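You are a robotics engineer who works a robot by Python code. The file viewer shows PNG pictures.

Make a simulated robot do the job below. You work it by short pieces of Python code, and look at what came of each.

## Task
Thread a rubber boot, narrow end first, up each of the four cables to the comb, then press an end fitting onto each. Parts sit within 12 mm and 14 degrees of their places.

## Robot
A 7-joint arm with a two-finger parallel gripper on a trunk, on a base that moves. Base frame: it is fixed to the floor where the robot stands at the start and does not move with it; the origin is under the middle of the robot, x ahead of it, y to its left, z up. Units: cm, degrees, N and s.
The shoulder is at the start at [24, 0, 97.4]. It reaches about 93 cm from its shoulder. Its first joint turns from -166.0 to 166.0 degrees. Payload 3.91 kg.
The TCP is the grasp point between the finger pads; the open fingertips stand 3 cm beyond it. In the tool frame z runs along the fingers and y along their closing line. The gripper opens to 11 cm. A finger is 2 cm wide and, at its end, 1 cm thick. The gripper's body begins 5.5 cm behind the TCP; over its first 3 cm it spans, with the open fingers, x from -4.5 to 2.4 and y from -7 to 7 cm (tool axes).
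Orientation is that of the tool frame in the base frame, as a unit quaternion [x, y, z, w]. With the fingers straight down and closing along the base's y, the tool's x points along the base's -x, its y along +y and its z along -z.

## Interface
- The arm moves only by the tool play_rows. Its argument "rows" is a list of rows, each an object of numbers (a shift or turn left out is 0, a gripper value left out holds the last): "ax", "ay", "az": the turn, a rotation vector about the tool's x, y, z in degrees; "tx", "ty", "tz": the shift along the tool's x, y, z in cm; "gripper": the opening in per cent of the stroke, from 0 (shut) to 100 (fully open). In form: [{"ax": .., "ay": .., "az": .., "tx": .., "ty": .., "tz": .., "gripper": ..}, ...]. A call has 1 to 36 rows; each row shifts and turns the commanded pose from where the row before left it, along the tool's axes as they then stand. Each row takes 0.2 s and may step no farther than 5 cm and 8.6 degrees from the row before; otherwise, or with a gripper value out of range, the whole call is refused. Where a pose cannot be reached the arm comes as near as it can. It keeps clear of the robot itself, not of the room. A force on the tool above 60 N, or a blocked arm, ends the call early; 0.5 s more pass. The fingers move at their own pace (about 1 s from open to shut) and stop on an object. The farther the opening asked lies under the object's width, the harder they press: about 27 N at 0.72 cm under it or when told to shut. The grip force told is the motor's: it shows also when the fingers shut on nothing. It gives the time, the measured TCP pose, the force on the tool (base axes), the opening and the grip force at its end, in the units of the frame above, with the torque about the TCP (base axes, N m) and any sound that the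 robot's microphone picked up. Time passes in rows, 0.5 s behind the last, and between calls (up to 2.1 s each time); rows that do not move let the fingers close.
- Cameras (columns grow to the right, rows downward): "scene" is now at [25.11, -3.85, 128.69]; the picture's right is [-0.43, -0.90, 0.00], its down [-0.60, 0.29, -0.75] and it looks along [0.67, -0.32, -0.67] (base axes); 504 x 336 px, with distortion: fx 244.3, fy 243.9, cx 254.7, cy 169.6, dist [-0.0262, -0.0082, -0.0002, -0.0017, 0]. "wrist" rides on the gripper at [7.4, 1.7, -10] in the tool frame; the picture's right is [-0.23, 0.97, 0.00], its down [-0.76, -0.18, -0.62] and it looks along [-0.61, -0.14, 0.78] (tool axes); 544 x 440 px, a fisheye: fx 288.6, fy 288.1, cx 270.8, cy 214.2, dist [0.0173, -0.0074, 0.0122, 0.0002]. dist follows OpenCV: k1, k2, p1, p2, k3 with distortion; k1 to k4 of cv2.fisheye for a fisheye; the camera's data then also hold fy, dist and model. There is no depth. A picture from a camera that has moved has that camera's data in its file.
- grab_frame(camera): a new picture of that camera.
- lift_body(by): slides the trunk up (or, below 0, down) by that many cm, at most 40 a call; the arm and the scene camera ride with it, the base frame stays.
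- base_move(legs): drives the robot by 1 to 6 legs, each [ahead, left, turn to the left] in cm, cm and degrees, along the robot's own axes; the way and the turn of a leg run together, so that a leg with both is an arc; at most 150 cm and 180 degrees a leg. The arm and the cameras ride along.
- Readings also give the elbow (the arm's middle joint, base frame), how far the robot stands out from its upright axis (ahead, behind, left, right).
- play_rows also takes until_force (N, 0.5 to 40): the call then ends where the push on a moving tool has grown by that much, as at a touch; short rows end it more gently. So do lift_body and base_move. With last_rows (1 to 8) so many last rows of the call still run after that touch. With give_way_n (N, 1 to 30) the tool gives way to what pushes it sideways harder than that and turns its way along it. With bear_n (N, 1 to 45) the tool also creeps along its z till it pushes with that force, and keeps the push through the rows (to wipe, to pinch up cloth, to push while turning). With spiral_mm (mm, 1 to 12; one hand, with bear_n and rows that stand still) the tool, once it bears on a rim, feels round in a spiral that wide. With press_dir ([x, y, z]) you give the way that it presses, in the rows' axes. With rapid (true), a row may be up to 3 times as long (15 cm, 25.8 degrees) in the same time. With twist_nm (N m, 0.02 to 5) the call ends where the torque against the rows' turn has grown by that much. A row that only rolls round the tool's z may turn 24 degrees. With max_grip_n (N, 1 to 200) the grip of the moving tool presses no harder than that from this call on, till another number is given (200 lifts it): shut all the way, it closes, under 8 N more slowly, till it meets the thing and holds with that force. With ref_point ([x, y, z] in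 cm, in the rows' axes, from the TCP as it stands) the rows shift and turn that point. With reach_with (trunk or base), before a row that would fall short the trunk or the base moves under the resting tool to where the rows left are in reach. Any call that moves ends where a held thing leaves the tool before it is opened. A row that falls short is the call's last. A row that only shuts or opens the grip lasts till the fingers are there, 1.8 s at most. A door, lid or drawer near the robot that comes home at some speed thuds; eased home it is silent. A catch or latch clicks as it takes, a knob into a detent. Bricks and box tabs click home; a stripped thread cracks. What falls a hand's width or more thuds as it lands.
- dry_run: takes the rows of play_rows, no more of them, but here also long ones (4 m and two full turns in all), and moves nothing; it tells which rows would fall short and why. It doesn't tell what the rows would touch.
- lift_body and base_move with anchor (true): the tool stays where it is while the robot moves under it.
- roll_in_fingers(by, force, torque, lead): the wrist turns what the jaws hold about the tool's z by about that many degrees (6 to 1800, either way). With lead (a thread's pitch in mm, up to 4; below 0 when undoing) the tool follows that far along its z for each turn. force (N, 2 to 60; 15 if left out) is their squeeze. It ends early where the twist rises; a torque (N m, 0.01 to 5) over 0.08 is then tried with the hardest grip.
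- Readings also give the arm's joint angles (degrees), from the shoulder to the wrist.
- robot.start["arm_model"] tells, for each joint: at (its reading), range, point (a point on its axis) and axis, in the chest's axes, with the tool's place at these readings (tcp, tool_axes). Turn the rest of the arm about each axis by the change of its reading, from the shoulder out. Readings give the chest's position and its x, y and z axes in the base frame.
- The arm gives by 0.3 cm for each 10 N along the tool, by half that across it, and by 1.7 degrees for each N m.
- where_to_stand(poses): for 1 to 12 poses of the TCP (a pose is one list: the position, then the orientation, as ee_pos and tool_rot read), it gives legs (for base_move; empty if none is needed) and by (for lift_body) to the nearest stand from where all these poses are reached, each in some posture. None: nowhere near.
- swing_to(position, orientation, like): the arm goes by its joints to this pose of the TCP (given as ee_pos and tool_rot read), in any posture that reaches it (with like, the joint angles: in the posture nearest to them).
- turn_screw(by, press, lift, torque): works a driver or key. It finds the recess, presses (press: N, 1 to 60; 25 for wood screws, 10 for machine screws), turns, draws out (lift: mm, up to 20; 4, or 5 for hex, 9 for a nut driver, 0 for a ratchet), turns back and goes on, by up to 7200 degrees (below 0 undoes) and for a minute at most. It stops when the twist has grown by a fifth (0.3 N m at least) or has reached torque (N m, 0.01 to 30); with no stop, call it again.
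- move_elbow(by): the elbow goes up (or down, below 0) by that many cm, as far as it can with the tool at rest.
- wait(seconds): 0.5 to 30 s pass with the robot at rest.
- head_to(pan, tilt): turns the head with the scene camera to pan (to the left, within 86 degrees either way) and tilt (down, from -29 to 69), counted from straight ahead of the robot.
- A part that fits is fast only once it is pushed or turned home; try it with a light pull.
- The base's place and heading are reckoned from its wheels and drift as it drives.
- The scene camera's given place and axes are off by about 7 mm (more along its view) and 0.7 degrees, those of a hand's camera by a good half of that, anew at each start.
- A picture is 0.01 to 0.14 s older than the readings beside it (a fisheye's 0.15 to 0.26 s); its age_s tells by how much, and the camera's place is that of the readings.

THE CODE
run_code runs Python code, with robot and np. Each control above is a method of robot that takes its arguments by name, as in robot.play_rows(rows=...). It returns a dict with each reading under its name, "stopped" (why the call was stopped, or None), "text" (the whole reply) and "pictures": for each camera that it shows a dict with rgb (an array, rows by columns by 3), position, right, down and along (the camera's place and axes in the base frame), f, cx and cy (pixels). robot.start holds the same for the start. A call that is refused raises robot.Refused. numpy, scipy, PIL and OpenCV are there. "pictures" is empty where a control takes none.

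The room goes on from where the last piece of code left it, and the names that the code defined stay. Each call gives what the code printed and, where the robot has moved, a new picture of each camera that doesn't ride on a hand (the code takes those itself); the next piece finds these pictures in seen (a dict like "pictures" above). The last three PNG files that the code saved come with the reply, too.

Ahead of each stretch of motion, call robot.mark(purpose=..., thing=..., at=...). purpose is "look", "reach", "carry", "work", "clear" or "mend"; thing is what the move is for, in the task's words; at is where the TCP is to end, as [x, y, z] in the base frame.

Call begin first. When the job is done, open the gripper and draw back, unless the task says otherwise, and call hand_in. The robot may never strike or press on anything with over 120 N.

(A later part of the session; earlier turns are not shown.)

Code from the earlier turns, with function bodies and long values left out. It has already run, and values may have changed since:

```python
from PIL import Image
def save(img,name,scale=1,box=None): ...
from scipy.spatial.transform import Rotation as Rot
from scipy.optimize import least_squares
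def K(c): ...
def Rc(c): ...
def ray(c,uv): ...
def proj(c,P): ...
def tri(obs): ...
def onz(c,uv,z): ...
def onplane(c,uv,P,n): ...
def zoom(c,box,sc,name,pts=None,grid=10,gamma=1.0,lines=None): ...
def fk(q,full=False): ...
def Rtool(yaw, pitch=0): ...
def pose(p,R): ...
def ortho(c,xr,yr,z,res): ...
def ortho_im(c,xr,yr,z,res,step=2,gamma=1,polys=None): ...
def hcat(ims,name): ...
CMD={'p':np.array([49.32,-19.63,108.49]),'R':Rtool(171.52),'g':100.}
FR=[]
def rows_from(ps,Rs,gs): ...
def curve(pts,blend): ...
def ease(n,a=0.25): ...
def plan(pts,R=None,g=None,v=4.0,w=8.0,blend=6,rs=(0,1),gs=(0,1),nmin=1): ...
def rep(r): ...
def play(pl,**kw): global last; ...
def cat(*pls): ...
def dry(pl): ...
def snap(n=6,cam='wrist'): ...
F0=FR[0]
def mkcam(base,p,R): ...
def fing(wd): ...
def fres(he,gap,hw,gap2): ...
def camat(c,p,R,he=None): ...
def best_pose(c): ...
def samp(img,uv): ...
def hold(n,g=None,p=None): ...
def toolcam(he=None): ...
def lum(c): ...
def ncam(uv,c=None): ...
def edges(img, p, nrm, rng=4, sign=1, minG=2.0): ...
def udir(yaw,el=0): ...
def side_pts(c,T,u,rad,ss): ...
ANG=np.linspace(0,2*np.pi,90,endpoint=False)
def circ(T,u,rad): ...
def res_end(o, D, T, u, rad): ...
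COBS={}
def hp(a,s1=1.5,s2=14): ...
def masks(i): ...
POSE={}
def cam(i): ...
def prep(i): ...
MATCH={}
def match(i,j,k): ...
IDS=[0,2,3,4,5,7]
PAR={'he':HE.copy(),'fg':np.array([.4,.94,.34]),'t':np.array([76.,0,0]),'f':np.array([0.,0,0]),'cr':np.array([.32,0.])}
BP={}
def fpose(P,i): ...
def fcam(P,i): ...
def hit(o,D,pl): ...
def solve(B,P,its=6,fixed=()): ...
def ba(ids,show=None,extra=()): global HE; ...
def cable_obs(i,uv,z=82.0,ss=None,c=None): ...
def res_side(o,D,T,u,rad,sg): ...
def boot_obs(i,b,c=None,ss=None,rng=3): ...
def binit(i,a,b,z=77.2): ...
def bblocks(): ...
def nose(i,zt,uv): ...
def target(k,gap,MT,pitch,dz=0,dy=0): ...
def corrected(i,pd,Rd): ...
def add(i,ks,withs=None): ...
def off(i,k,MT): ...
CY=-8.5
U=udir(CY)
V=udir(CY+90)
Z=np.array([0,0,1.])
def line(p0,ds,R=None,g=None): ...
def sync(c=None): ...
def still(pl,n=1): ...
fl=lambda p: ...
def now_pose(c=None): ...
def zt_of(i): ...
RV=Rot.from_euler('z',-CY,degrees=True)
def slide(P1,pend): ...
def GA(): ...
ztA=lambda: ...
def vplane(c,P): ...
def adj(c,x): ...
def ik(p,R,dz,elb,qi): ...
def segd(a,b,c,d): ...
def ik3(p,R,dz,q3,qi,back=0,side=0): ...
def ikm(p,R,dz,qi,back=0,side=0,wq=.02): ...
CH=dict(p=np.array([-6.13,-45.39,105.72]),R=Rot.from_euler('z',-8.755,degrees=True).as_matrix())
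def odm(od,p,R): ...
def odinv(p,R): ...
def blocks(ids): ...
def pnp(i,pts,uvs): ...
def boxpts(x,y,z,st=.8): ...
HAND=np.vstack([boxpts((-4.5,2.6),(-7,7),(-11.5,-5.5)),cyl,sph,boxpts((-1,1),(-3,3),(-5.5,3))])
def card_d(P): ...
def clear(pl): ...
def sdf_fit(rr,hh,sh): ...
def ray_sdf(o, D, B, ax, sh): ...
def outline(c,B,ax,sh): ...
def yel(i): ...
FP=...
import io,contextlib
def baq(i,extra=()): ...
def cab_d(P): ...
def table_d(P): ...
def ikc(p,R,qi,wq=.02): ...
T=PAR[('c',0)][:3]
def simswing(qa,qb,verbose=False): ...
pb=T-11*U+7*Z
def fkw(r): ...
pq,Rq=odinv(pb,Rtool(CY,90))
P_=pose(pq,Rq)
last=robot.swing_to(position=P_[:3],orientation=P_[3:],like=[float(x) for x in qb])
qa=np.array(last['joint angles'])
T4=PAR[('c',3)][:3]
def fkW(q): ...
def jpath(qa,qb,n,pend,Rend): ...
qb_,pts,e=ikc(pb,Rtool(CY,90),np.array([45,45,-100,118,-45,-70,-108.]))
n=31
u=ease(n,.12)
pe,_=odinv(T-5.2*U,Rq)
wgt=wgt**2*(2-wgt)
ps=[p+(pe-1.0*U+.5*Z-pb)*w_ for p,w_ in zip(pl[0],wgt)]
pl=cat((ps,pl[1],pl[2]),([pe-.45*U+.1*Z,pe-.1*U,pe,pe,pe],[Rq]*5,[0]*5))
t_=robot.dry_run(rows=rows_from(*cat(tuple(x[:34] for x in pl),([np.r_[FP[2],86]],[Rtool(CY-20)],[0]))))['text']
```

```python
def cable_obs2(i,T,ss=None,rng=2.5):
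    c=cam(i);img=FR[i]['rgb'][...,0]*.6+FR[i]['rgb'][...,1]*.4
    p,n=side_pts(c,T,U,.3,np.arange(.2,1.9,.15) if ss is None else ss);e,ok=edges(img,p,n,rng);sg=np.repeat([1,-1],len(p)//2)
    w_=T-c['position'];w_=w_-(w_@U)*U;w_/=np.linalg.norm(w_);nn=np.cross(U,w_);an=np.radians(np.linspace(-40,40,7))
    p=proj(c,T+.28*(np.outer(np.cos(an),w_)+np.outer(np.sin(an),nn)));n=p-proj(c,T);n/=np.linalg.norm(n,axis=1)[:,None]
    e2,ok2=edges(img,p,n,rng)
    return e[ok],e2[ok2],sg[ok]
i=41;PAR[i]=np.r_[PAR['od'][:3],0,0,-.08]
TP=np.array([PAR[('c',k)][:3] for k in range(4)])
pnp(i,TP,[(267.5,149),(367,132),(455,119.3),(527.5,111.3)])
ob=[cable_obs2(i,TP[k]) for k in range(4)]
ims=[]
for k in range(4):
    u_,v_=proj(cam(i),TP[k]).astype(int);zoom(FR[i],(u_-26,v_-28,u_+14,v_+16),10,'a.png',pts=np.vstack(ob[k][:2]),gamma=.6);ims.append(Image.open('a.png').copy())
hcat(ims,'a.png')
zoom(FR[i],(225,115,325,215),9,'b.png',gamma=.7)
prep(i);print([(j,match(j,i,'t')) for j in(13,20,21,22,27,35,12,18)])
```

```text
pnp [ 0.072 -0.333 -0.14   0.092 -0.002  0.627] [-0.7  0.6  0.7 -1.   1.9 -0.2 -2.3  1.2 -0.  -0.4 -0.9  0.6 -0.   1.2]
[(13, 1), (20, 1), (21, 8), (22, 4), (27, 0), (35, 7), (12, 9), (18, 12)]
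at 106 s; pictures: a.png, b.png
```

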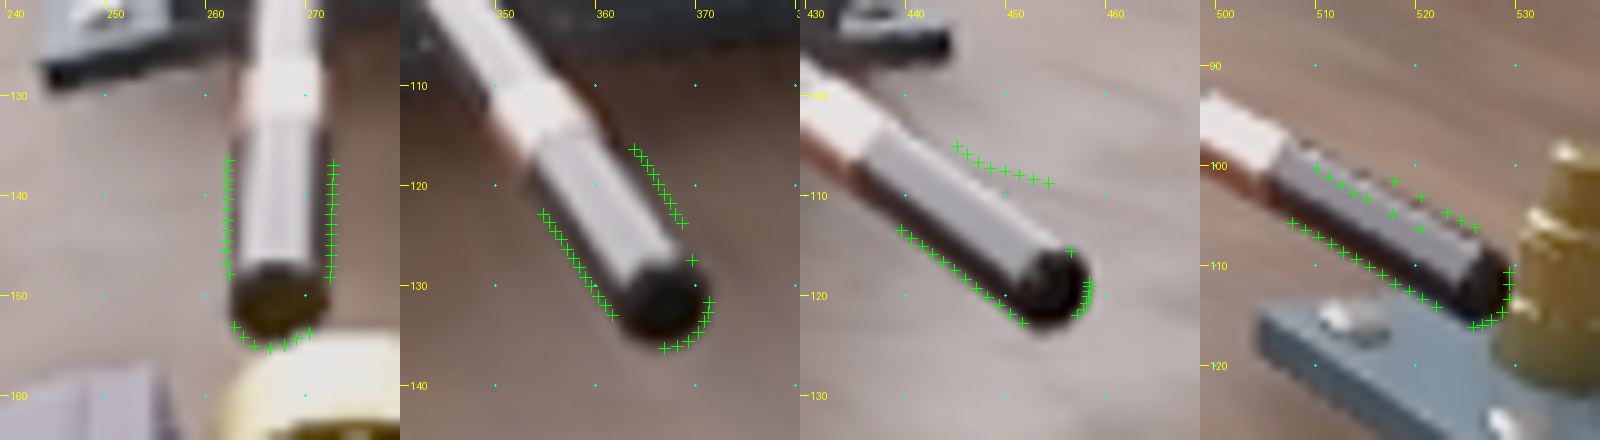

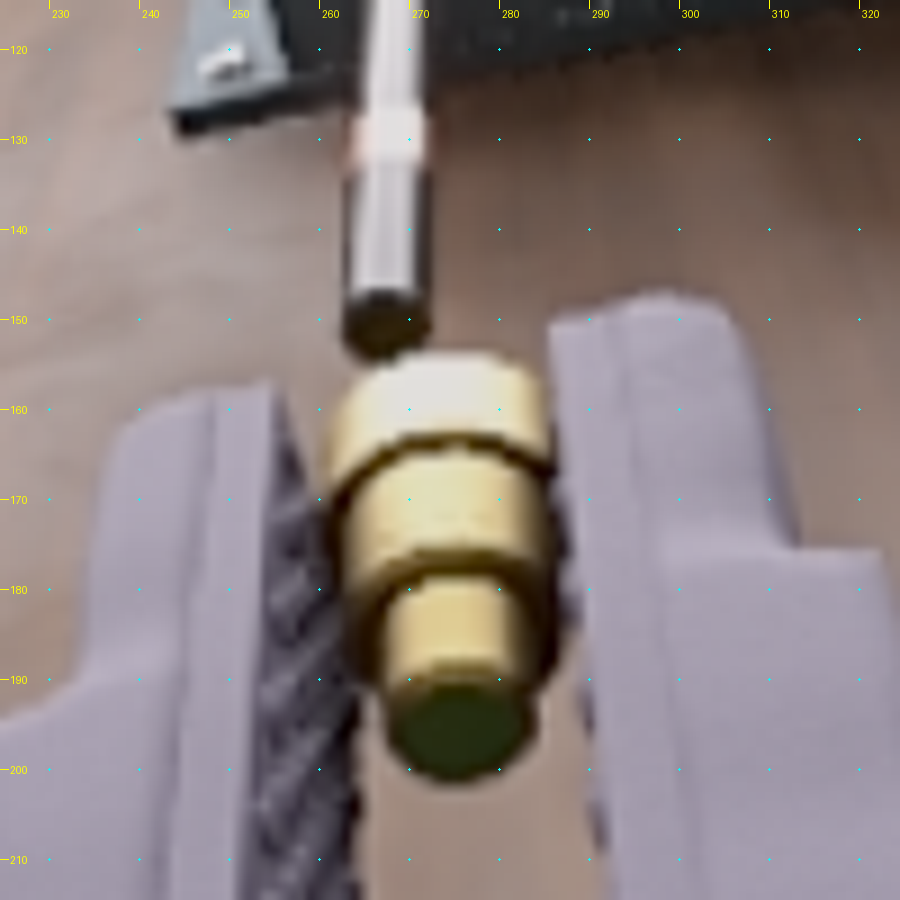

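```python
after={0:12,1:19,2:26,3:32}
for k in range(4): PAR[('c',k+4)]=PAR[('c',k)].copy()
for (j,k) in list(COBS):
    if j<after[k]: COBS[(j,k+4)]=COBS.pop((j,k))
for j,k,uv in[(36,3,(84.5,146)),(36,2,(41.3,165.7)),(36,1,(11,181)),(18,0,(130,129)),(23,0,(47.5,154)),(30,0,(12,196.5))]: COBS[(j,k)]=cable_obs(j,uv)
def disc(i,uv,rad=4.6):
    img=lum(FR[i]);uv=np.array(uv,float)
    for _ in range(3):
        n=np.stack([np.cos(ANG[::3]),np.sin(ANG[::3])],1);e,ok=edges(np.log(img+15)*60,uv+rad*n,n,2.2);e=e[ok]
        o=least_squares(lambda x:np.r_[np.hypot(e[:,0]-x[0],(e[:,1]-x[1])/.9)-x[2],(x[2]-rad)*.5],[*uv,rad],loss='soft_l1',f_scale=.25);uv=o.x[:2]
    return uv
DISC={(41,k):disc(41,uv,r_) for k,uv,r_ in[(0,(267.3,150.9),4.8),(1,(366.8,131.6),4.7),(2,(454.2,119.5),4.2),(3,(526.6,112),3.7)]};print(DISC)
PAR['edge']=np.array([-4.8,0.]);EOBS={}
def edge_obs(i):
    c=cam(i);P=np.array([63,-37,76.04])+PAR['edge'][0]*U+np.outer(np.arange(-45,45,.8),udir(CY+90+PAR['edge'][1]));P=P[np.linalg.norm(P-c['position'],axis=1)<32]
    p=proj(c,P);n=proj(c,P+.1*U)-p;t=proj(c,P+.1*V)-p;t/=np.linalg.norm(t,axis=1)[:,None];n-=t*(n*t).sum(1)[:,None];n/=np.linalg.norm(n,axis=1)[:,None]
    e,ok=edges(FR[i]['rgb'][...,0],p,n,3,1,3);m=masks(i)['t'];q=np.clip((e+7*n).round().astype(int),0,[543,439]);ok&=m[q[:,1],q[:,0]]
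    return e[ok]
_b4=blocks
def blocks(ids):
    B=_b4(ids)
    for (i,k),uv in DISC.items():
        if i in ids: B.append((('disc',i,k),[i,('c',k),'he'],lambda P,i=i,k=k,uv=uv:(proj(mkcam(F0,*fcam(P,i)),P[('c',k)][:3])-uv)/.35,1))
    for i,e in EOBS.items():
        if i in ids and len(e)>3:
            def f(P,i=i,D=ncam(e)):
                o,R=fcam(P,i);return ((hit(o,D@R.T,P['t'])-[63,-37,76])@udir(CY+P['edge'][1])-P['edge'][0])/.05
            B.append((('edge',i),[i,'edge','t','he'],f,1))
    return B
for j in(11,18,25,30,36): EOBS[j]=edge_obs(j)
baq(38)
for (j,k) in list(COBS):
    if k<4: COBS[(j,k)]=cable_obs(j,proj(cam(j),PAR[('c',k)][:3]),PAR[('c',k)][2])
IDS.append(41);PAR[41]=np.r_[PAR['od'][:3],0,0,-.08];POSE[41]=fpose(PAR,41)
for key in [k for k in MATCH if k[1]==41]: MATCH.pop(key)
baq(41);add(41,[],[13,20,21,22,27,35,12,18,25,30]);EOBS[41]=edge_obs(41);print(len(EOBS[41]));baq(41)
for k in range(8): print(k,PAR[('c',k)],RV.apply(PAR[('c',k)][:3]-PAR[('c',4)][:3]))
print(PAR['edge'])
for b in blocks(IDS):
    if 41 in b[1]: print(b[0],b[2](PAR).round(1)[:14])
FM=np.array([.01,-.01,3.2])
def foff(i,k,FM,pose_=None):
    p,R=pose_ or POSE[i];t=onplane(camat(FR[i],p,R),DISC[(i,k)],PAR[('c',k)][:3],U);return RV.apply(t-p-R@FM)
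print('direct',foff(41,0,FM),'by readings',foff(41,0,FM,odm(PAR['od'],*BP[41])),'map',off(41,0,FM))
```

```text
{(41, 0): array([267.293, 150.837]), (41, 1): array([366.653, 132.072]), (41, 2): array([454.215, 119.526]), (41, 3): array([526.313, 112.699])}
{'prior': 0.53, 'he': 0.58, 'pl': 0.18, 'cp': 0.09, 't': 0.71, 'f': 0.42, 'cab': 0.23, 'od': 0.07, 'edge': 0.17, 'bp': 0.11, 'boot': 0.6, 'same': 1.83}
od [ 0.075  0.014 -0.002 -0.08 ] +- [0.061 0.062 0.042 0.059]
38 [ 0.079  0.031 -0.004  0.02   0.083 -0.079] +- [0.04  0.046 0.02  0.036 0.032 0.022]
he [ 0.041 -0.254  0.003 -0.597  0.183  0.475] +- [0.027 0.015 0.053 0.027 0.03  0.032]
{'prior': 0.49, 'he': 0.65, 'pl': 0.18, 'cp': 0.18, 't': 0.71, 'f': 0.42, 'cab': 0.22, 'od': 0.04, 'disc': 0.21, 'edge': 0.17, 'bp': 0.11, 'boot': 0.61, 'same': 1.84}
od [ 0.052  0.007  0.    -0.067] +- [0.057 0.047 0.038 0.057]
41 [ 0.038  0.023  0.003  0.01  -0.002 -0.091] +- [0.075 0.029 0.044 0.078 0.08  0.096]
he [ 0.052 -0.251 -0.027 -0.596  0.182  0.48 ] +- [0.023 0.015 0.042 0.027 0.029 0.032]
[(13, 1, 0), (20, 2, 0), (21, 6, 0), (22, 1, 0), (27, 1, 0), (35, 8, 0), (12, 11, 0), (18, 15, 0), (25, 8, 0), (30, 7, 0)]
16
{'prior': 0.47, 'he': 0.56, 'pl': 0.19, 'cp': 0.2, 't': 0.72, 'f': 0.42, 'cab': 0.23, 'od': 0.06, 'disc': 3.42, 'edge': 0.18, 'bp': 0.11, 'boot': 0.6, 'same': 1.81}
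od [ 0.07   0.003  0.002 -0.064] +- [0.052 0.046 0.036 0.048]
41 [ 0.097 -0.008  0.013 -0.006  0.005 -0.039] +- [0.059 0.021 0.03  0.041 0.067 0.047]
he [ 0.04  -0.253  0.007 -0.597  0.179  0.476] +- [0.023 0.014 0.041 0.027 0.027 0.029]
0 [ 64.276 -28.195  82.037  -8.981  -0.45 ] [-0.007  0.276  0.006]
1 [ 63.389 -34.098  82.024  -9.631   0.152] [-0.013 -5.693 -0.007]
2 [ 62.517 -40.015  82.009 -10.283   0.405] [ -0.    -11.673  -0.022]
3 [ 61.529 -46.523  82.06   -8.983   1.293] [ -0.016 -18.256   0.029]
4 [ 64.243 -28.47   82.031  -8.641  -0.06 ] [0. 0. 0.]
5 [ 63.343 -34.396  82.024  -8.464   0.277] [-0.013 -5.994 -0.007]
6 [ 62.449 -40.324  82.016  -8.511   0.145] [ -0.022 -11.989  -0.014]
7 [ 61.561 -46.248  82.026  -8.624  -0.101] [ -0.024 -17.979  -0.005]
[-4.982 -0.076]
('prior', 41) [ 0.  -0.2  0.2 -0.1  0.1  0.3]
('t', 21, 41) [-3.1  0.8  0.6 -0.  -0.6 -2.7 -0.8  1.   0.2  1.3  1.7  0.3]
('t', 35, 41) [-0.4 -0.6  2.1 -1.1 -1.  -2.  -1.8  1.5  2.4 -0.8 -2.   1.5  0.1 -1.3]
('t', 12, 41) [-1.6 -0.   0.2 -2.6 -2.   1.7  1.   1.3 -2.2  1.5  0.5 -2.6 -2.  -0.3]
('t', 18, 41) [-1.3  0.   2.7 -4.5  0.5  1.   0.  -0.1  2.3  0.2 -0.4 -2.2  0.  -1.4]
('t', 25, 41) [ 0.3 -2.2  0.1 -1.4 -0.4 -1.   1.  -0.3 -0.2 -0.5 -0.4 -0.8  0.4  0.3]
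('t', 30, 41) [-3.5  0.6  0.7  1.8 -0.8  0.  -0.5 -0.6  0.8  0.2  0.3  1.4 -1.   0.2]
('disc', 41, 0) [-0.3  3.3]
('disc', 41, 1) [0.9 3.4]
('disc', 41, 2) [1.2 3.8]
('disc', 41, 3) [4.6 0.3]
('edge', 41) [-0.8 -0.7 -0.7 -0.6 -0.4 -0.6 -0.2 -0.3 -0.1 -0.1 -0.2  0.   0.1 -0.1]
direct [2.005 0.386 0.068] by readings [2.01  0.385 0.066] map [ 2.005  0.41  -0.005]
at 106 s; pictures: none, as the robot has not moved
```

```python
PAR['do']=np.array([.15])
_b5=blocks
def blocks(ids):
    B=[b for b in _b5(ids) if b[0][0]!='disc']
    for (i,k),uv in DISC.items():
        if i in ids: B.append((('disc',i,k),[i,('c',k),'he','do'],lambda P,i=i,k=k,uv=uv:(proj(mkcam(F0,*fcam(P,i)),P[('c',k)][:3]+P['do'][0]*U)-uv)/.35,1))
    return B
baq(41);print(PAR['do']);o=off(41,0,FM);print(o)
P1=CMD['p']+.85*o[1]*V+o[2]*Z+o[0]*U
robot.mark(purpose='work',thing='end fitting',at=fl(P1+1.5*U))
pl=still(plan([P1-.9*U,P1-.4*U],v=.6,blend=.5),2);dry(pl)
r=play(pl)
def look(ks,ref):
    c=snap(16);i=len(FR)-1;BP[i]=best_pose(c);PAR[i]=PAR[ref].copy();POSE[i]=fpose(PAR,i);IDS.append(i)
    for k in ks: DISC[(i,k)]=disc(i,proj(cam(i),PAR[('c',k)][:3]+PAR['do'][0]*U),.3*288/np.linalg.norm(PAR[('c',k)][:3]-cam(i)['position']))
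    add(i,[],[ref,12,18,25,30,35]);EOBS[i]=edge_obs(i);baq(i);return i
i=look([1,2],41);o=off(i,0,FM);print('off',o)
T=PAR[('c',0)][:3]
zoom(FR[i],(225,115,325,215),9,'b.png',gamma=.7,lines=[proj(toolcam(),[FM+[0,s_,t] for t in np.linspace(0,12,10)]) for s_ in(-.3,.3)])
S7=snap(8,'scene');zoom(S7,(190,115,290,185),10,'a.png',gamma=.7)
```

```text
{'prior': 0.48, 'he': 0.57, 'pl': 0.19, 'cp': 0.15, 't': 0.72, 'f': 0.42, 'cab': 0.22, 'od': 0.07, 'edge': 0.18, 'disc': 0.09, 'bp': 0.11, 'boot': 0.61, 'same': 1.82}
od [ 0.075  0.009  0.002 -0.07 ] +- [0.052 0.046 0.036 0.048]
41 [ 0.106  0.004  0.015 -0.022  0.045 -0.047] +- [0.059 0.021 0.03  0.041 0.068 0.047]
he [ 0.04  -0.254  0.009 -0.598  0.183  0.472] +- [0.023 0.014 0.041 0.027 0.027 0.029]
[0.171]
[ 1.998  0.407 -0.016]
every row is in reach
t 107.8 stop None | cmd [ 60.64  -27.621  82.028] ee-cmd [-0.13  -0.059 -0.018] fk-cmd [-0.083 -0.07   0.024] drot [ 0.07 -0.09  0.06]
   F [-1.0, 0.6, -0.1] M [-0.01, 0.02, 0.01] w 1.37 gf 27.2 q [-103.5, 54.5, 101.8, 106.6, -144.7, 7.3, -88.0] elbow [4.9, -17.7, 84.08] chest [-6.1, -45.3, 105.41] [-56.9, 11.3]
   >> mean force: [0.08, 0.07, 0.03]
   >> joints allow a turn about the tool's z of: [330.0, -100.0]
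frame 42 wrist noise 5.48 cam in cmd tool [  7.152   1.944 -10.277] [0. 0. 0.]
[(41, 73, 0), (12, 9, 0), (18, 14, 0), (25, 11, 0), (30, 7, 0), (35, 9, 0)]
{'prior': 0.46, 'he': 0.63, 'pl': 0.21, 'cp': 0.18, 't': 0.72, 'f': 0.42, 'cab': 0.22, 'od': 0.08, 'edge': 0.18, 'disc': 0.26, 'bp': 0.12, 'boot': 0.61, 'same': 1.8}
od [ 0.083  0.014 -0.004 -0.067] +- [0.05  0.039 0.033 0.044]
42 [ 0.156  0.015 -0.01  -0.012 -0.021 -0.028] +- [0.054 0.019 0.028 0.036 0.051 0.042]
he [ 0.032 -0.255  0.025 -0.599  0.179  0.471] +- [0.022 0.014 0.037 0.027 0.026 0.027]
off [0.455 0.028 0.026]
frame 43 scene noise 0.71 cam in cmd tool [ 54.132  25.592 -51.925] [0. 0. 0.]
at 108 s; pictures: scene, b.png, a.png
```

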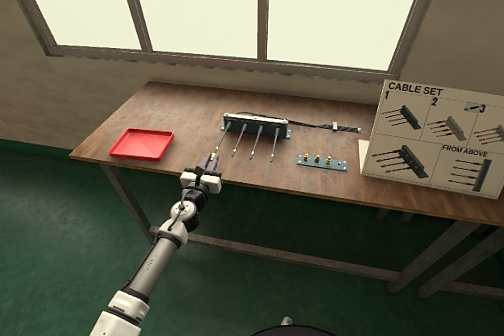

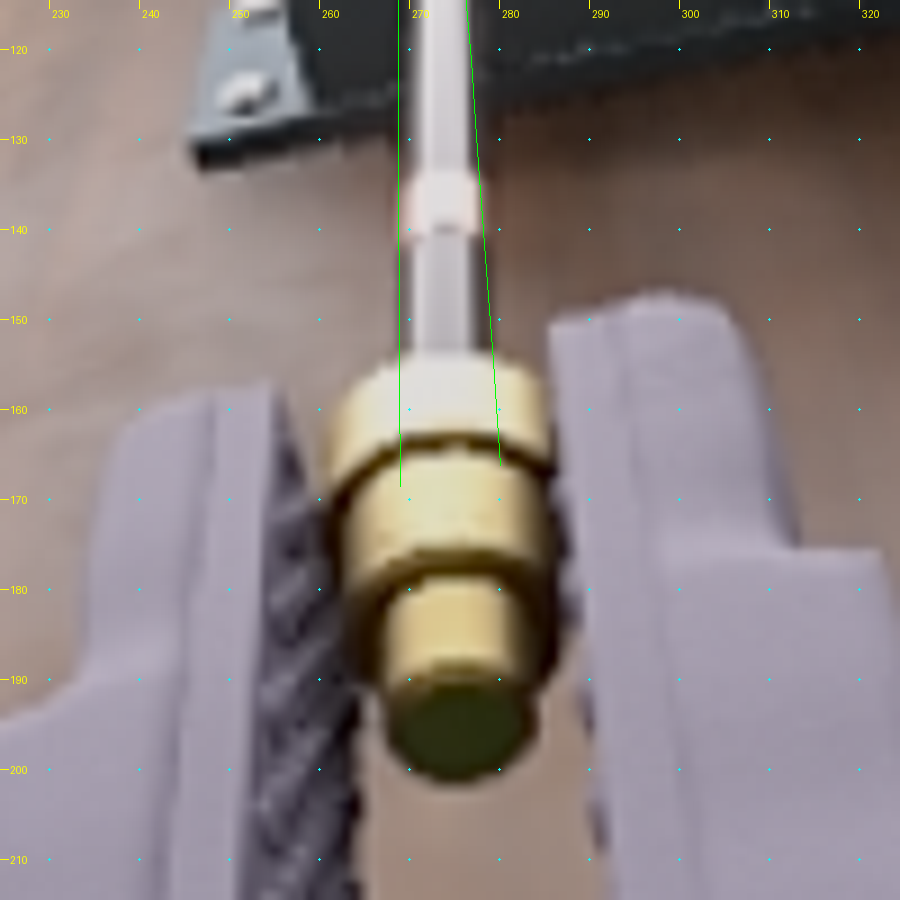

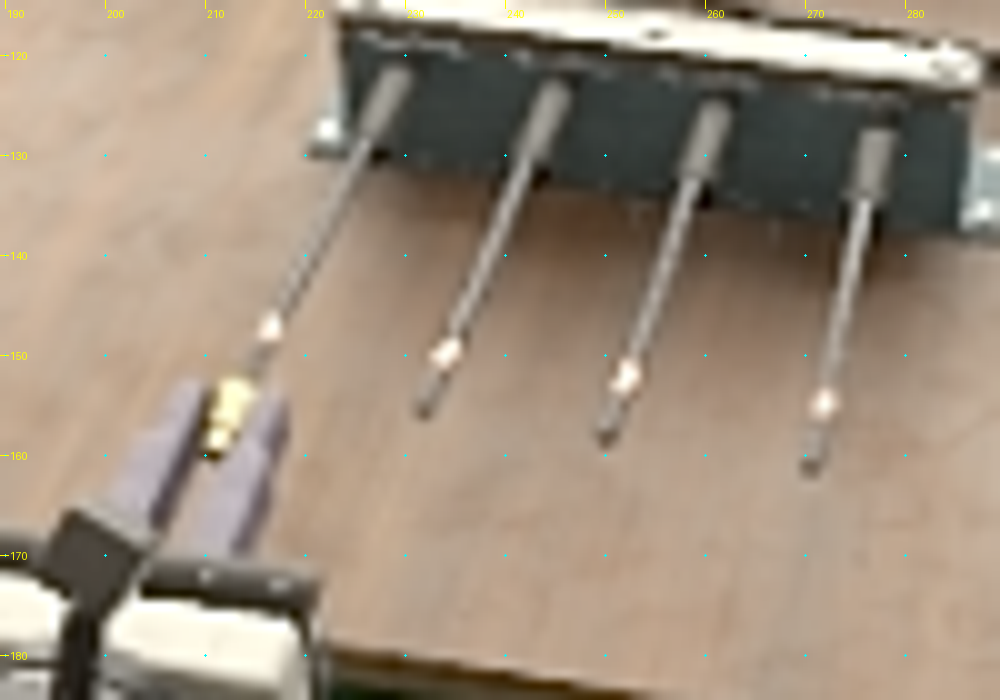

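```python
P1=CMD['p']+o[1]*V+o[2]*Z+o[0]*U
def resync_line(r,P1,bias=.07):
    if r['stopped']:
        p=(np.array(r['ee_pos'])+2*fkw(r)[0])/3;d=(p-P1)@U+bias;CMD['p']=P1+d*U
    print('depth cmd',(CMD['p']-P1)@U,'F',RV.apply(r['force']))
r=play(line(P1,np.arange(-.3,1.95,.1)),until_force=6);resync_line(r,P1)
i=look([1,2],42);print('off',off(i,0,FM))
def fz(i,name='b.png'): zoom(FR[i],(215,60,335,215),6,name,gamma=.7,lines=[proj(toolcam(),[FM+[0,s_,t] for t in np.linspace(0,18,10)]) for s_ in(-.4,.4)])
fz(i)
```

```text
t 112.6 stop stopped in row 21: the force on the tool changed by as much as was asked; the commanded pose now lies on the row's line, as far along as the tool got | cmd [ 62.974 -27.941  82.053] ee-cmd [-0.414  0.221 -0.093] fk-cmd [-0.438  0.104 -0.114] drot [ 0.   -0.   -0.19]
   F [0.8, 0.1, 0.4] M [-0.01, 0.01, -0.06] w 1.37 gf 27.2 q [-99.4, 55.4, 100.3, 103.3, -138.3, 7.7, -95.8] elbow [6.43, -17.49, 84.47] chest [-6.1, -45.3, 105.41] [-56.8, 11.4]
   >> joints allow a turn about the tool's z of: [330.0, -100.0]
   >> heard: snap
   >> stopped in row 21: the force on the tool changed by as much as was asked; the commanded pose now lies on the row's line, as far along as the tool got
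!!! STOPPED: CMD needs resync
depth cmd 1.5233334429742982 F [0.776 0.217 0.4  ]
frame 44 wrist noise 3.48 cam in cmd tool [ 7.167  1.786 -9.927] [0. 0. 0.]
[(42, 65, 0), (12, 11, 0), (18, 11, 0), (25, 7, 0), (30, 7, 0), (35, 11, 0)]
{'prior': 0.46, 'he': 0.6, 'pl': 0.22, 'cp': 0.17, 't': 0.72, 'f': 0.42, 'cab': 0.22, 'od': 0.06, 'edge': 0.19, 'disc': 0.37, 'bp': 0.12, 'boot': 0.61, 'same': 1.79}
od [ 0.082 -0.001 -0.001 -0.063] +- [0.049 0.035 0.032 0.041]
44 [ 0.082 -0.059  0.005 -0.007 -0.057 -0.041] +- [0.052 0.018 0.027 0.034 0.045 0.042]
he [ 0.035 -0.254  0.022 -0.599  0.179  0.47 ] +- [0.021 0.014 0.035 0.027 0.025 0.025]
off [-1.56  -0.047  0.075]
at 113 s; pictures: scene, b.png
```

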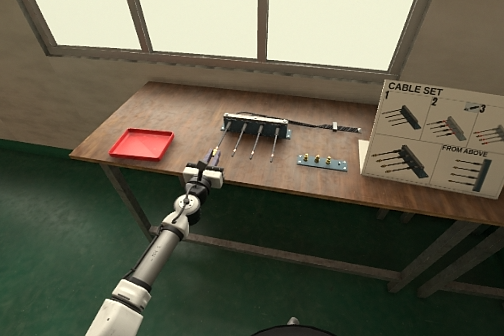

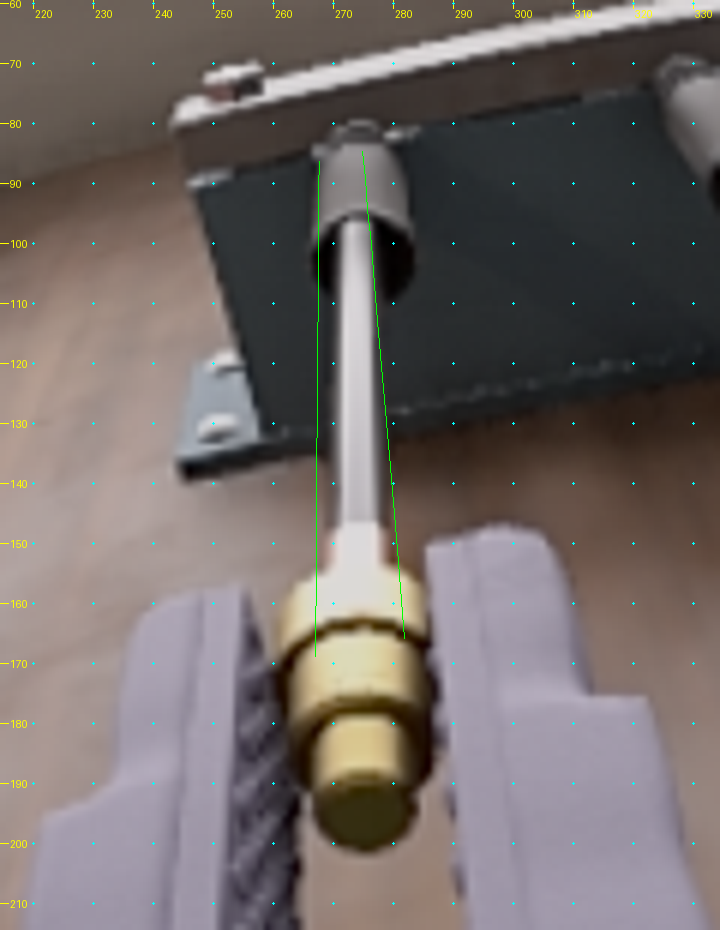

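```python
d0=(CMD['p']-P1)@U
r=play(line(P1,d0-np.arange(.06,.5,.06)),until_force=3.5);resync_line(r,P1)
i=look([1,2],44);print('off',off(i,0,FM));fz(i)
```

```text
t 113.7 stop stopped in row 3: the force on the tool changed by as much as was asked; the commanded pose now lies on the row's line, as far along as the tool got | cmd [ 62.127 -27.815  82.053] ee-cmd [ 0.423 -0.015 -0.143] fk-cmd [ 0.345 -0.076 -0.012] drot [-0.01 -0.08  0.31]
   F [-1.9, -0.4, 0.1] M [0.01, -0.01, -0.03] w 1.37 gf 26.8 q [-99.5, 55.4, 100.4, 103.6, -138.3, 8.1, -95.8] elbow [6.46, -17.49, 84.39] chest [-6.12, -45.29, 105.41] [-56.8, 11.4]
   >> joints allow a turn about the tool's z of: [330.0, -100.0]
   >> heard: pop
   >> stopped in row 3: the force on the tool changed by as much as was asked; the commanded pose now lies on the row's line, as far along as the tool got
!!! STOPPED: CMD needs resync
depth cmd 1.4886996733722548 F [-1.82  -0.676  0.1  ]
frame 45 wrist noise 3.01 cam in cmd tool [  7.287   1.857 -10.165] [0. 0. 0.]
[(44, 90, 0), (12, 10, 0), (18, 9, 0), (25, 6, 0), (30, 6, 0), (35, 9, 0)]
{'prior': 0.52, 'he': 0.59, 'pl': 0.23, 'cp': 0.16, 't': 0.73, 'f': 0.42, 'cab': 0.22, 'od': 0.12, 'edge': 0.22, 'disc': 0.24, 'bp': 0.11, 'boot': 0.61, 'same': 1.79}
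od [ 0.09   0.001 -0.011 -0.074] +- [0.048 0.032 0.03  0.04 ]
45 [ 0.126  0.003 -0.083 -0.001 -0.032 -0.117] +- [0.05  0.018 0.026 0.031 0.039 0.04 ]
he [ 0.037 -0.254  0.015 -0.598  0.181  0.468] +- [0.021 0.014 0.034 0.027 0.024 0.024]
off [-1.498 -0.062  0.095]
at 114 s; pictures: scene, b.png
```

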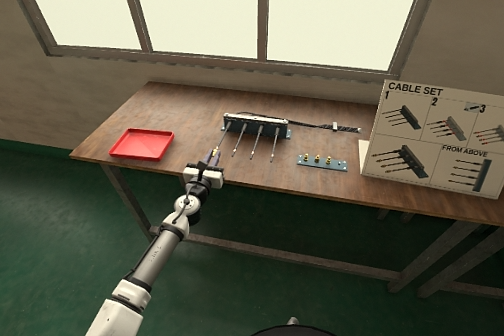

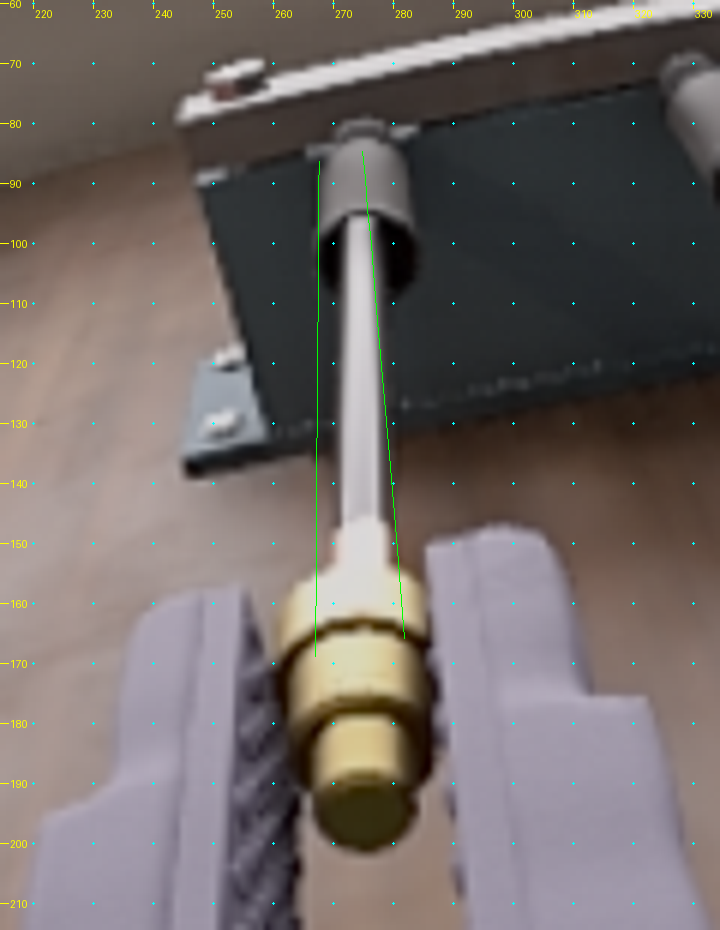

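```python
robot.mark(purpose='mend',thing='end fitting',at=fl(P1+1.5*U))
P1=P1-.05*V+.05*Z
def fu(r): 
    import re
    m=re.search(r'mean force: \[(.*?)\]',r['text']);return RV.apply([float(x) for x in m.group(1).split(',')] if m else r['force'])
r=play(line(P1,[1.35,1.1,.7,.3,0,-.2,-.2,-.2]));print(fu(r))
i=look([1,2],45);print('off',off(i,0,FM));fz(i)
```

```text
t 115.4 stop None | cmd [ 60.89  -27.68   82.103] ee-cmd [ 0.08  -0.01  -0.173] fk-cmd [ 0.061 -0.046 -0.001] drot [-0.01 -0.08  0.14]
   F [-0.6, 0.6, 0.0] M [-0.02, 0.0, 0.01] w 1.37 gf 27.2 q [-102.4, 55.8, 102.1, 106.0, -138.3, 8.0, -95.6] elbow [5.13, -17.47, 84.62] chest [-6.1, -45.3, 105.41] [-56.8, 11.4]
   >> mean force: [0.05, -0.09, -0.18]
   >> joints allow a turn about the tool's z of: [330.0, -100.0]
[ 0.063 -0.082 -0.18 ]
frame 46 wrist noise 5.11 cam in cmd tool [ 7.337  1.764 -9.948] [0. 0. 0.]
[(45, 72, 0), (12, 7, 0), (18, 11, 0), (25, 7, 0), (30, 7, 0), (35, 9, 0)]
{'prior': 0.45, 'he': 0.59, 'pl': 0.24, 'cp': 0.16, 't': 0.73, 'f': 0.42, 'cab': 0.22, 'od': 0.12, 'edge': 0.23, 'disc': 0.24, 'bp': 0.11, 'boot': 0.6, 'same': 1.78}
od [ 0.091  0.    -0.012 -0.076] +- [0.047 0.03  0.029 0.039]
46 [ 0.134 -0.008 -0.026  0.01  -0.013 -0.071] +- [0.049 0.018 0.026 0.031 0.038 0.041]
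he [ 0.036 -0.254  0.015 -0.598  0.181  0.468] +- [0.02  0.014 0.033 0.026 0.024 0.023]
off [ 0.021 -0.002 -0.019]
at 115 s; pictures: scene, b.png
```

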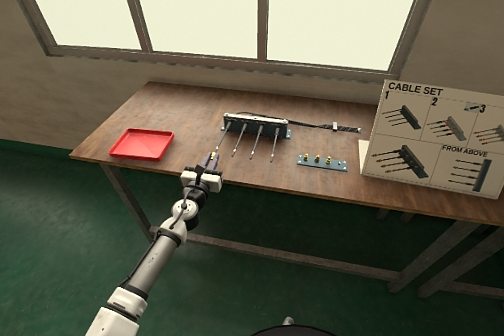

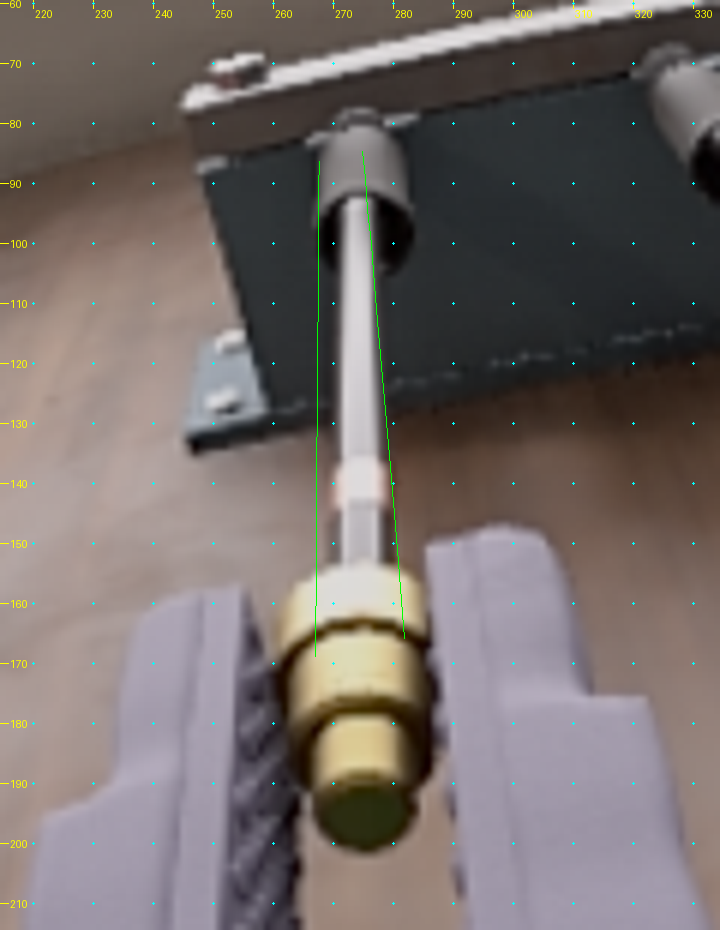

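```python
P1=CMD['p']+.02*U
def step(ds,**kw):
    with contextlib.redirect_stdout(io.StringIO()): r=play(line(P1,ds),**kw)
    h=[l for l in r['text'].split('\n') if l.startswith('heard')]
    print('cmd %.2f fk %.2f'%(ds[-1],(fkw(r)[0]-P1)@U),'F',fu(r).round(1),'now',RV.apply(r['force']).round(1),'M',r['moment'],h,r['stopped']);return r,h
r,h=step([.15,.4,.7,1.0,1.2,1.3,1.3,1.3])
d=1.3
while d<2.0 and -fu(r)[0]<10:
    d+=.1;r,h=step([d]*3)
i=look([1,2],44);print('off',off(i,0,FM));fz(i)
```

```text
cmd 1.30 fk 1.28 F [-0.   0.1 -0.2] now [ 0.6 -0.1 -0.4] M [-0.03, 0.02, 0.02] [] None
cmd 1.40 fk 1.38 F [-0.1  0.4 -0. ] now [ 0.3  0.6 -0.3] M [-0.04, 0.02, 0.01] [] None
cmd 1.50 fk 1.54 F [-0.1 -0.2 -0.2] now [-0.9  0.7  0.3] M [0.01, 0.0, -0.01] [] None
cmd 1.60 fk 1.63 F [-0.  -0.1  0. ] now [ 0.3 -1.  -0.6] M [0.0, 0.05, -0.07] ['heard: snap'] None
cmd 1.70 fk 1.64 F [-3.1 -0.4 -0.3] now [-2.4 -0.8 -0.4] M [0.05, 0.03, -0.08] [] None
cmd 1.80 fk 1.64 F [-2.7 -0.4 -0.4] now [-2.6 -0.7 -0.3] M [0.02, 0.07, -0.04] [] None
cmd 1.90 fk 1.68 F [-5.7 -0.2 -0.5] now [-6.1  0.  -0.3] M [0.03, 0.05, -0.06] [] None
cmd 2.00 fk 1.68 F [-8.6  0.2  0. ] now [-8.7  1.  -0.4] M [0.02, 0.04, -0.04] [] None
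frame 47 wrist noise 5.24 cam in cmd tool [  7.417   1.727 -10.366] [0. 0. 0.]
[(44, 86, 0), (12, 7, 0), (18, 9, 0), (25, 7, 0), (30, 7, 0), (35, 11, 0)]
{'prior': 0.46, 'he': 0.58, 'pl': 0.25, 'cp': 0.15, 't': 0.73, 'f': 0.42, 'cab': 0.22, 'od': 0.13, 'edge': 0.24, 'disc': 0.26, 'bp': 0.11, 'boot': 0.6, 'same': 1.78}
od [ 0.096 -0.004 -0.015 -0.077] +- [0.047 0.028 0.029 0.038]
47 [ 0.146 -0.035 -0.029 -0.032  0.048 -0.065] +- [0.048 0.017 0.025 0.028 0.035 0.039]
he [ 0.037 -0.254  0.014 -0.598  0.182  0.464] +- [0.02  0.014 0.033 0.026 0.024 0.023]
off [-1.571 -0.06  -0.162]
at 122 s; pictures: scene, b.png
```

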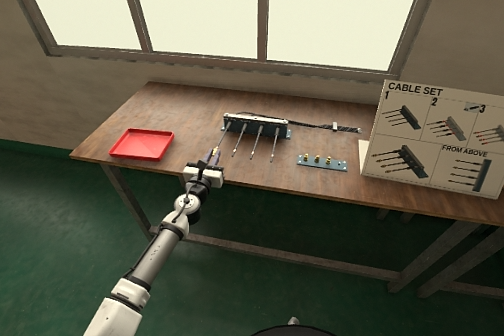

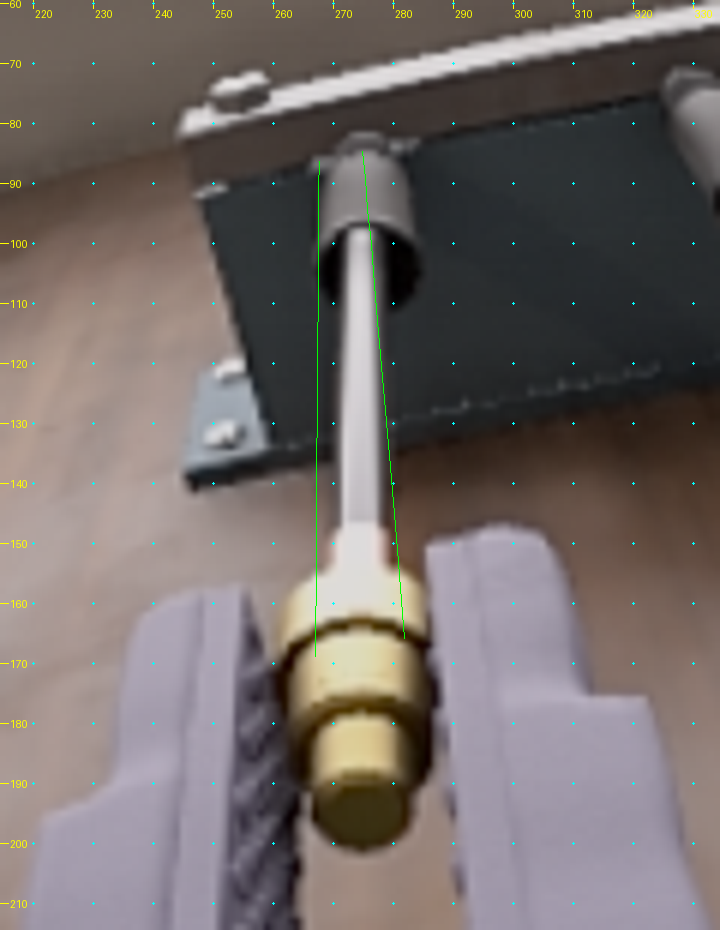

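```python
robot.mark(purpose='work',thing='end fitting',at=fl(P1+1.6*U))
r,h=step([1.9,1.8,1.72,1.72,1.72]);d=1.72
while d>1.4 and fu(r)[0]<1.0 and not h:
    d-=float(np.clip((1.3-fu(r)[0])/45,.025,.07));r,h=step([d]*3)
```

```text
cmd 1.72 fk 1.65 F [-2.8 -0.3 -0.4] now [-2.2 -0.8  0.4] M [-0.03, 0.02, -0.09] [] None
cmd 1.65 fk 1.65 F [-0.1 -0.5 -0.1] now [-1.1 -0.6 -0.2] M [-0.03, 0.05, -0.05] [] None
cmd 1.62 fk 1.65 F [ 0.2 -0.4 -0.1] now [-0.5 -0.4 -0.1] M [0.02, -0.02, -0.06] [] None
cmd 1.59 fk 1.65 F [ 0.4 -0.4 -0.2] now [ 1.  -0.9  0.9] M [0.04, 0.02, -0.09] [] None
cmd 1.57 fk 1.63 F [-0.9  0.  -0.1] now [-0.5 -0.2 -0.1] M [0.03, 0.05, -0.05] [] None
cmd 1.52 fk 1.63 F [-0.7 -0.2 -0.4] now [-0.4  0.   0.3] M [-0.01, 0.02, 0.01] [] None
cmd 1.48 fk 1.63 F [ 2.9  0.2 -0.2] now [ 3.3  0.2 -0.9] M [-0.01, 0.02, 0.01] [] None
at 128 s; pictures: scene
```

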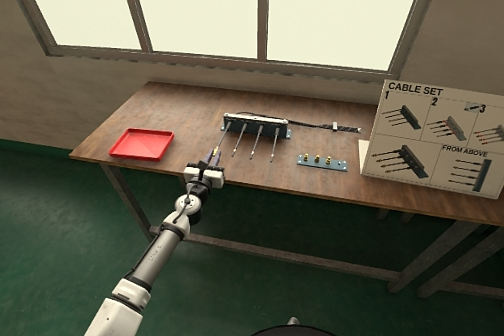

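```python
robot.mark(purpose='clear',thing='end fitting',at=fl(CMD['p']))
r=play(hold(1,25))
c=snap(8);fz(len(FR)-1)
def to_fitting(k,yaw=0):
    pg,Rg=odinv(np.r_[FP[k],83.3],Rtool(CY+yaw))
    return plan([CMD['p']+6*Z-3*U,pg+6*Z,pg],Rg,rs=(.07,.88),blend=4.5)
def check(pl):
    print(len(pl[0]),'card',clear(pl).min(),'cab',np.array([cab_d(p+HAND@R.T) for p,R in zip(pl[0],pl[1])]).round(1),'table',np.array([table_d(p+HAND@R.T) for p,R in zip(pl[0],pl[1])]).min().round(1))
for yaw in(0,20):
    pl=to_fitting(2,yaw);check(pl)
    dry(cat(pl,([pl[0][-1]-3.5*Z,pl[0][-1]+5*Z,PAR[('c',1)][:3]-8*U+2*Z,PAR[('c',1)][:3]-1.5*U],[pl[1][-1]]*2+[Rq]*2,[0]*4)))
```

```text
t 128.5 stop None | cmd [ 62.369 -27.901  82.103] ee-cmd [-0.019 -0.039 -0.003] fk-cmd [ 0.055 -0.08   0.04 ] drot [-0.01 -0.16  0.3 ]
   F [-0.2, 0.4, 1.0] M [0.04, 0.0, 0.01] w 2.79 gf 0.0 q [-99.5, 55.7, 100.6, 103.9, -138.5, 8.5, -95.8] elbow [6.59, -17.46, 84.27] chest [-6.1, -45.3, 105.41] [-56.8, 11.4]
   >> mean force: [1.83, -0.2, 0.05]
   >> joints allow a turn about the tool's z of: [330.0, -100.0]
frame 48 wrist noise 5.15 cam in cmd tool [ 7.237  1.858 -9.903] [0. 0. 0.]
18 card 3.8 cab [-0.   0.7  2.8  4.3  4.2  3.9  3.7  3.6  3.5  3.5  4.7  7.2 10.1 13.1 15.  14.4 13.6 13.2] table 3.7
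would fall short: row 7, 8, 9, 10, 11, 12, 13, 14, 15, 16, 17, 18, 19, 20, 21 (row 7: joint 2, 5 at its end (1 is at the shoulder); short by 3.2 cm and 7.0 degrees; another posture of the arm reaches the last pose; with reach_with the robot looks for a place from which the rows are in reach)
18 card 4.2 cab [-0.   0.7  2.8  4.3  4.2  3.8  3.7  3.4  3.5  3.3  4.6  7.2 10.  12.9 14.8 14.  13.2 12.8] table 3.7
would fall short: row 6, 7, 8, 9, 10, 11, 12, 13, 14, 15, 16, 17, 18, 19, 20, 21 (row 6: joint 2, 5 at its end (1 is at the shoulder); short by 0.8 cm and 2.0 degrees; another posture of the arm reaches the last pose; with reach_with the robot looks for a place from which the rows are in reach)
at 129 s; pictures: scene, b.png
```

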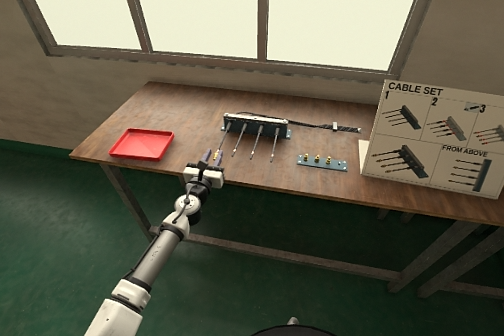

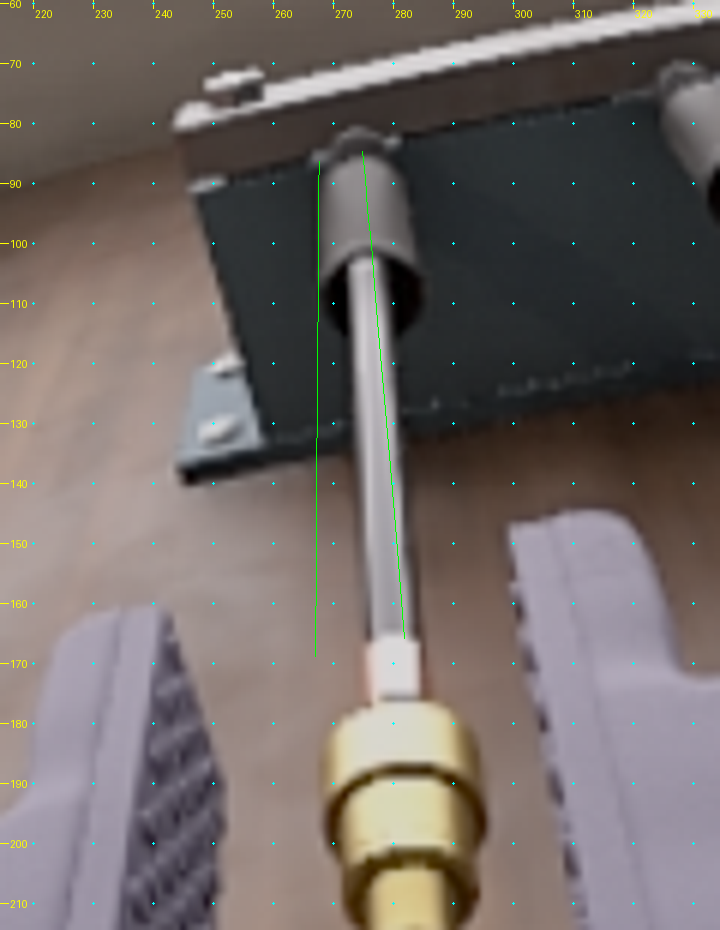

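```python
last=robot.wait(seconds=0.5);rep(last)
i=look([1,2],47)
zoom(FR[i],(215,60,345,250),6,'b.png',gamma=.7);save(FR[i]['rgb'],'w.png',2)
S8=snap(8,'scene');zoom(S8,(190,115,290,185),10,'a.png',gamma=.7)
```

```text
t 129.1 stop None | cmd [ 62.369 -27.901  82.103] ee-cmd [-0.009 -0.049  0.007] fk-cmd [ 0.088 -0.183  0.04 ] drot [-0.  -0.   0.3]
   F [-0.4, -1.4, -0.4] M [0.01, 0.01, 0.0] w 2.79 gf 0.0 q [-99.4, 55.7, 100.6, 103.9, -138.5, 8.5, -95.8] elbow [6.96, -17.53, 84.45] chest [-6.1, -45.3, 105.41] [-56.8, 11.4]
   >> mean force: [-0.14, 0.2, 0.06]
frame 49 wrist noise 6.38 cam in cmd tool [ 7.227  1.866 -9.892] [0. 0. 0.]
[(47, 75, 0), (12, 6, 0), (18, 8, 0), (25, 7, 0), (30, 6, 0), (35, 7, 0)]
{'prior': 0.44, 'he': 0.58, 'pl': 0.26, 'cp': 0.15, 't': 0.73, 'f': 0.42, 'cab': 0.22, 'od': 0.13, 'edge': 0.26, 'disc': 0.28, 'bp': 0.11, 'boot': 0.6, 'same': 1.76}
od [ 0.101 -0.    -0.015 -0.08 ] +- [0.047 0.027 0.028 0.037]
49 [ 0.145  0.02  -0.023 -0.018  0.008 -0.07 ] +- [0.048 0.018 0.025 0.028 0.035 0.039]
he [ 0.038 -0.255  0.013 -0.6    0.186  0.46 ] +- [0.02  0.014 0.032 0.026 0.023 0.022]
frame 50 scene noise 0.71 cam in cmd tool [ 54.057  25.569 -53.685] [0. 0. 0.]
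at 129 s; pictures: scene, b.png, w.png, a.png
```

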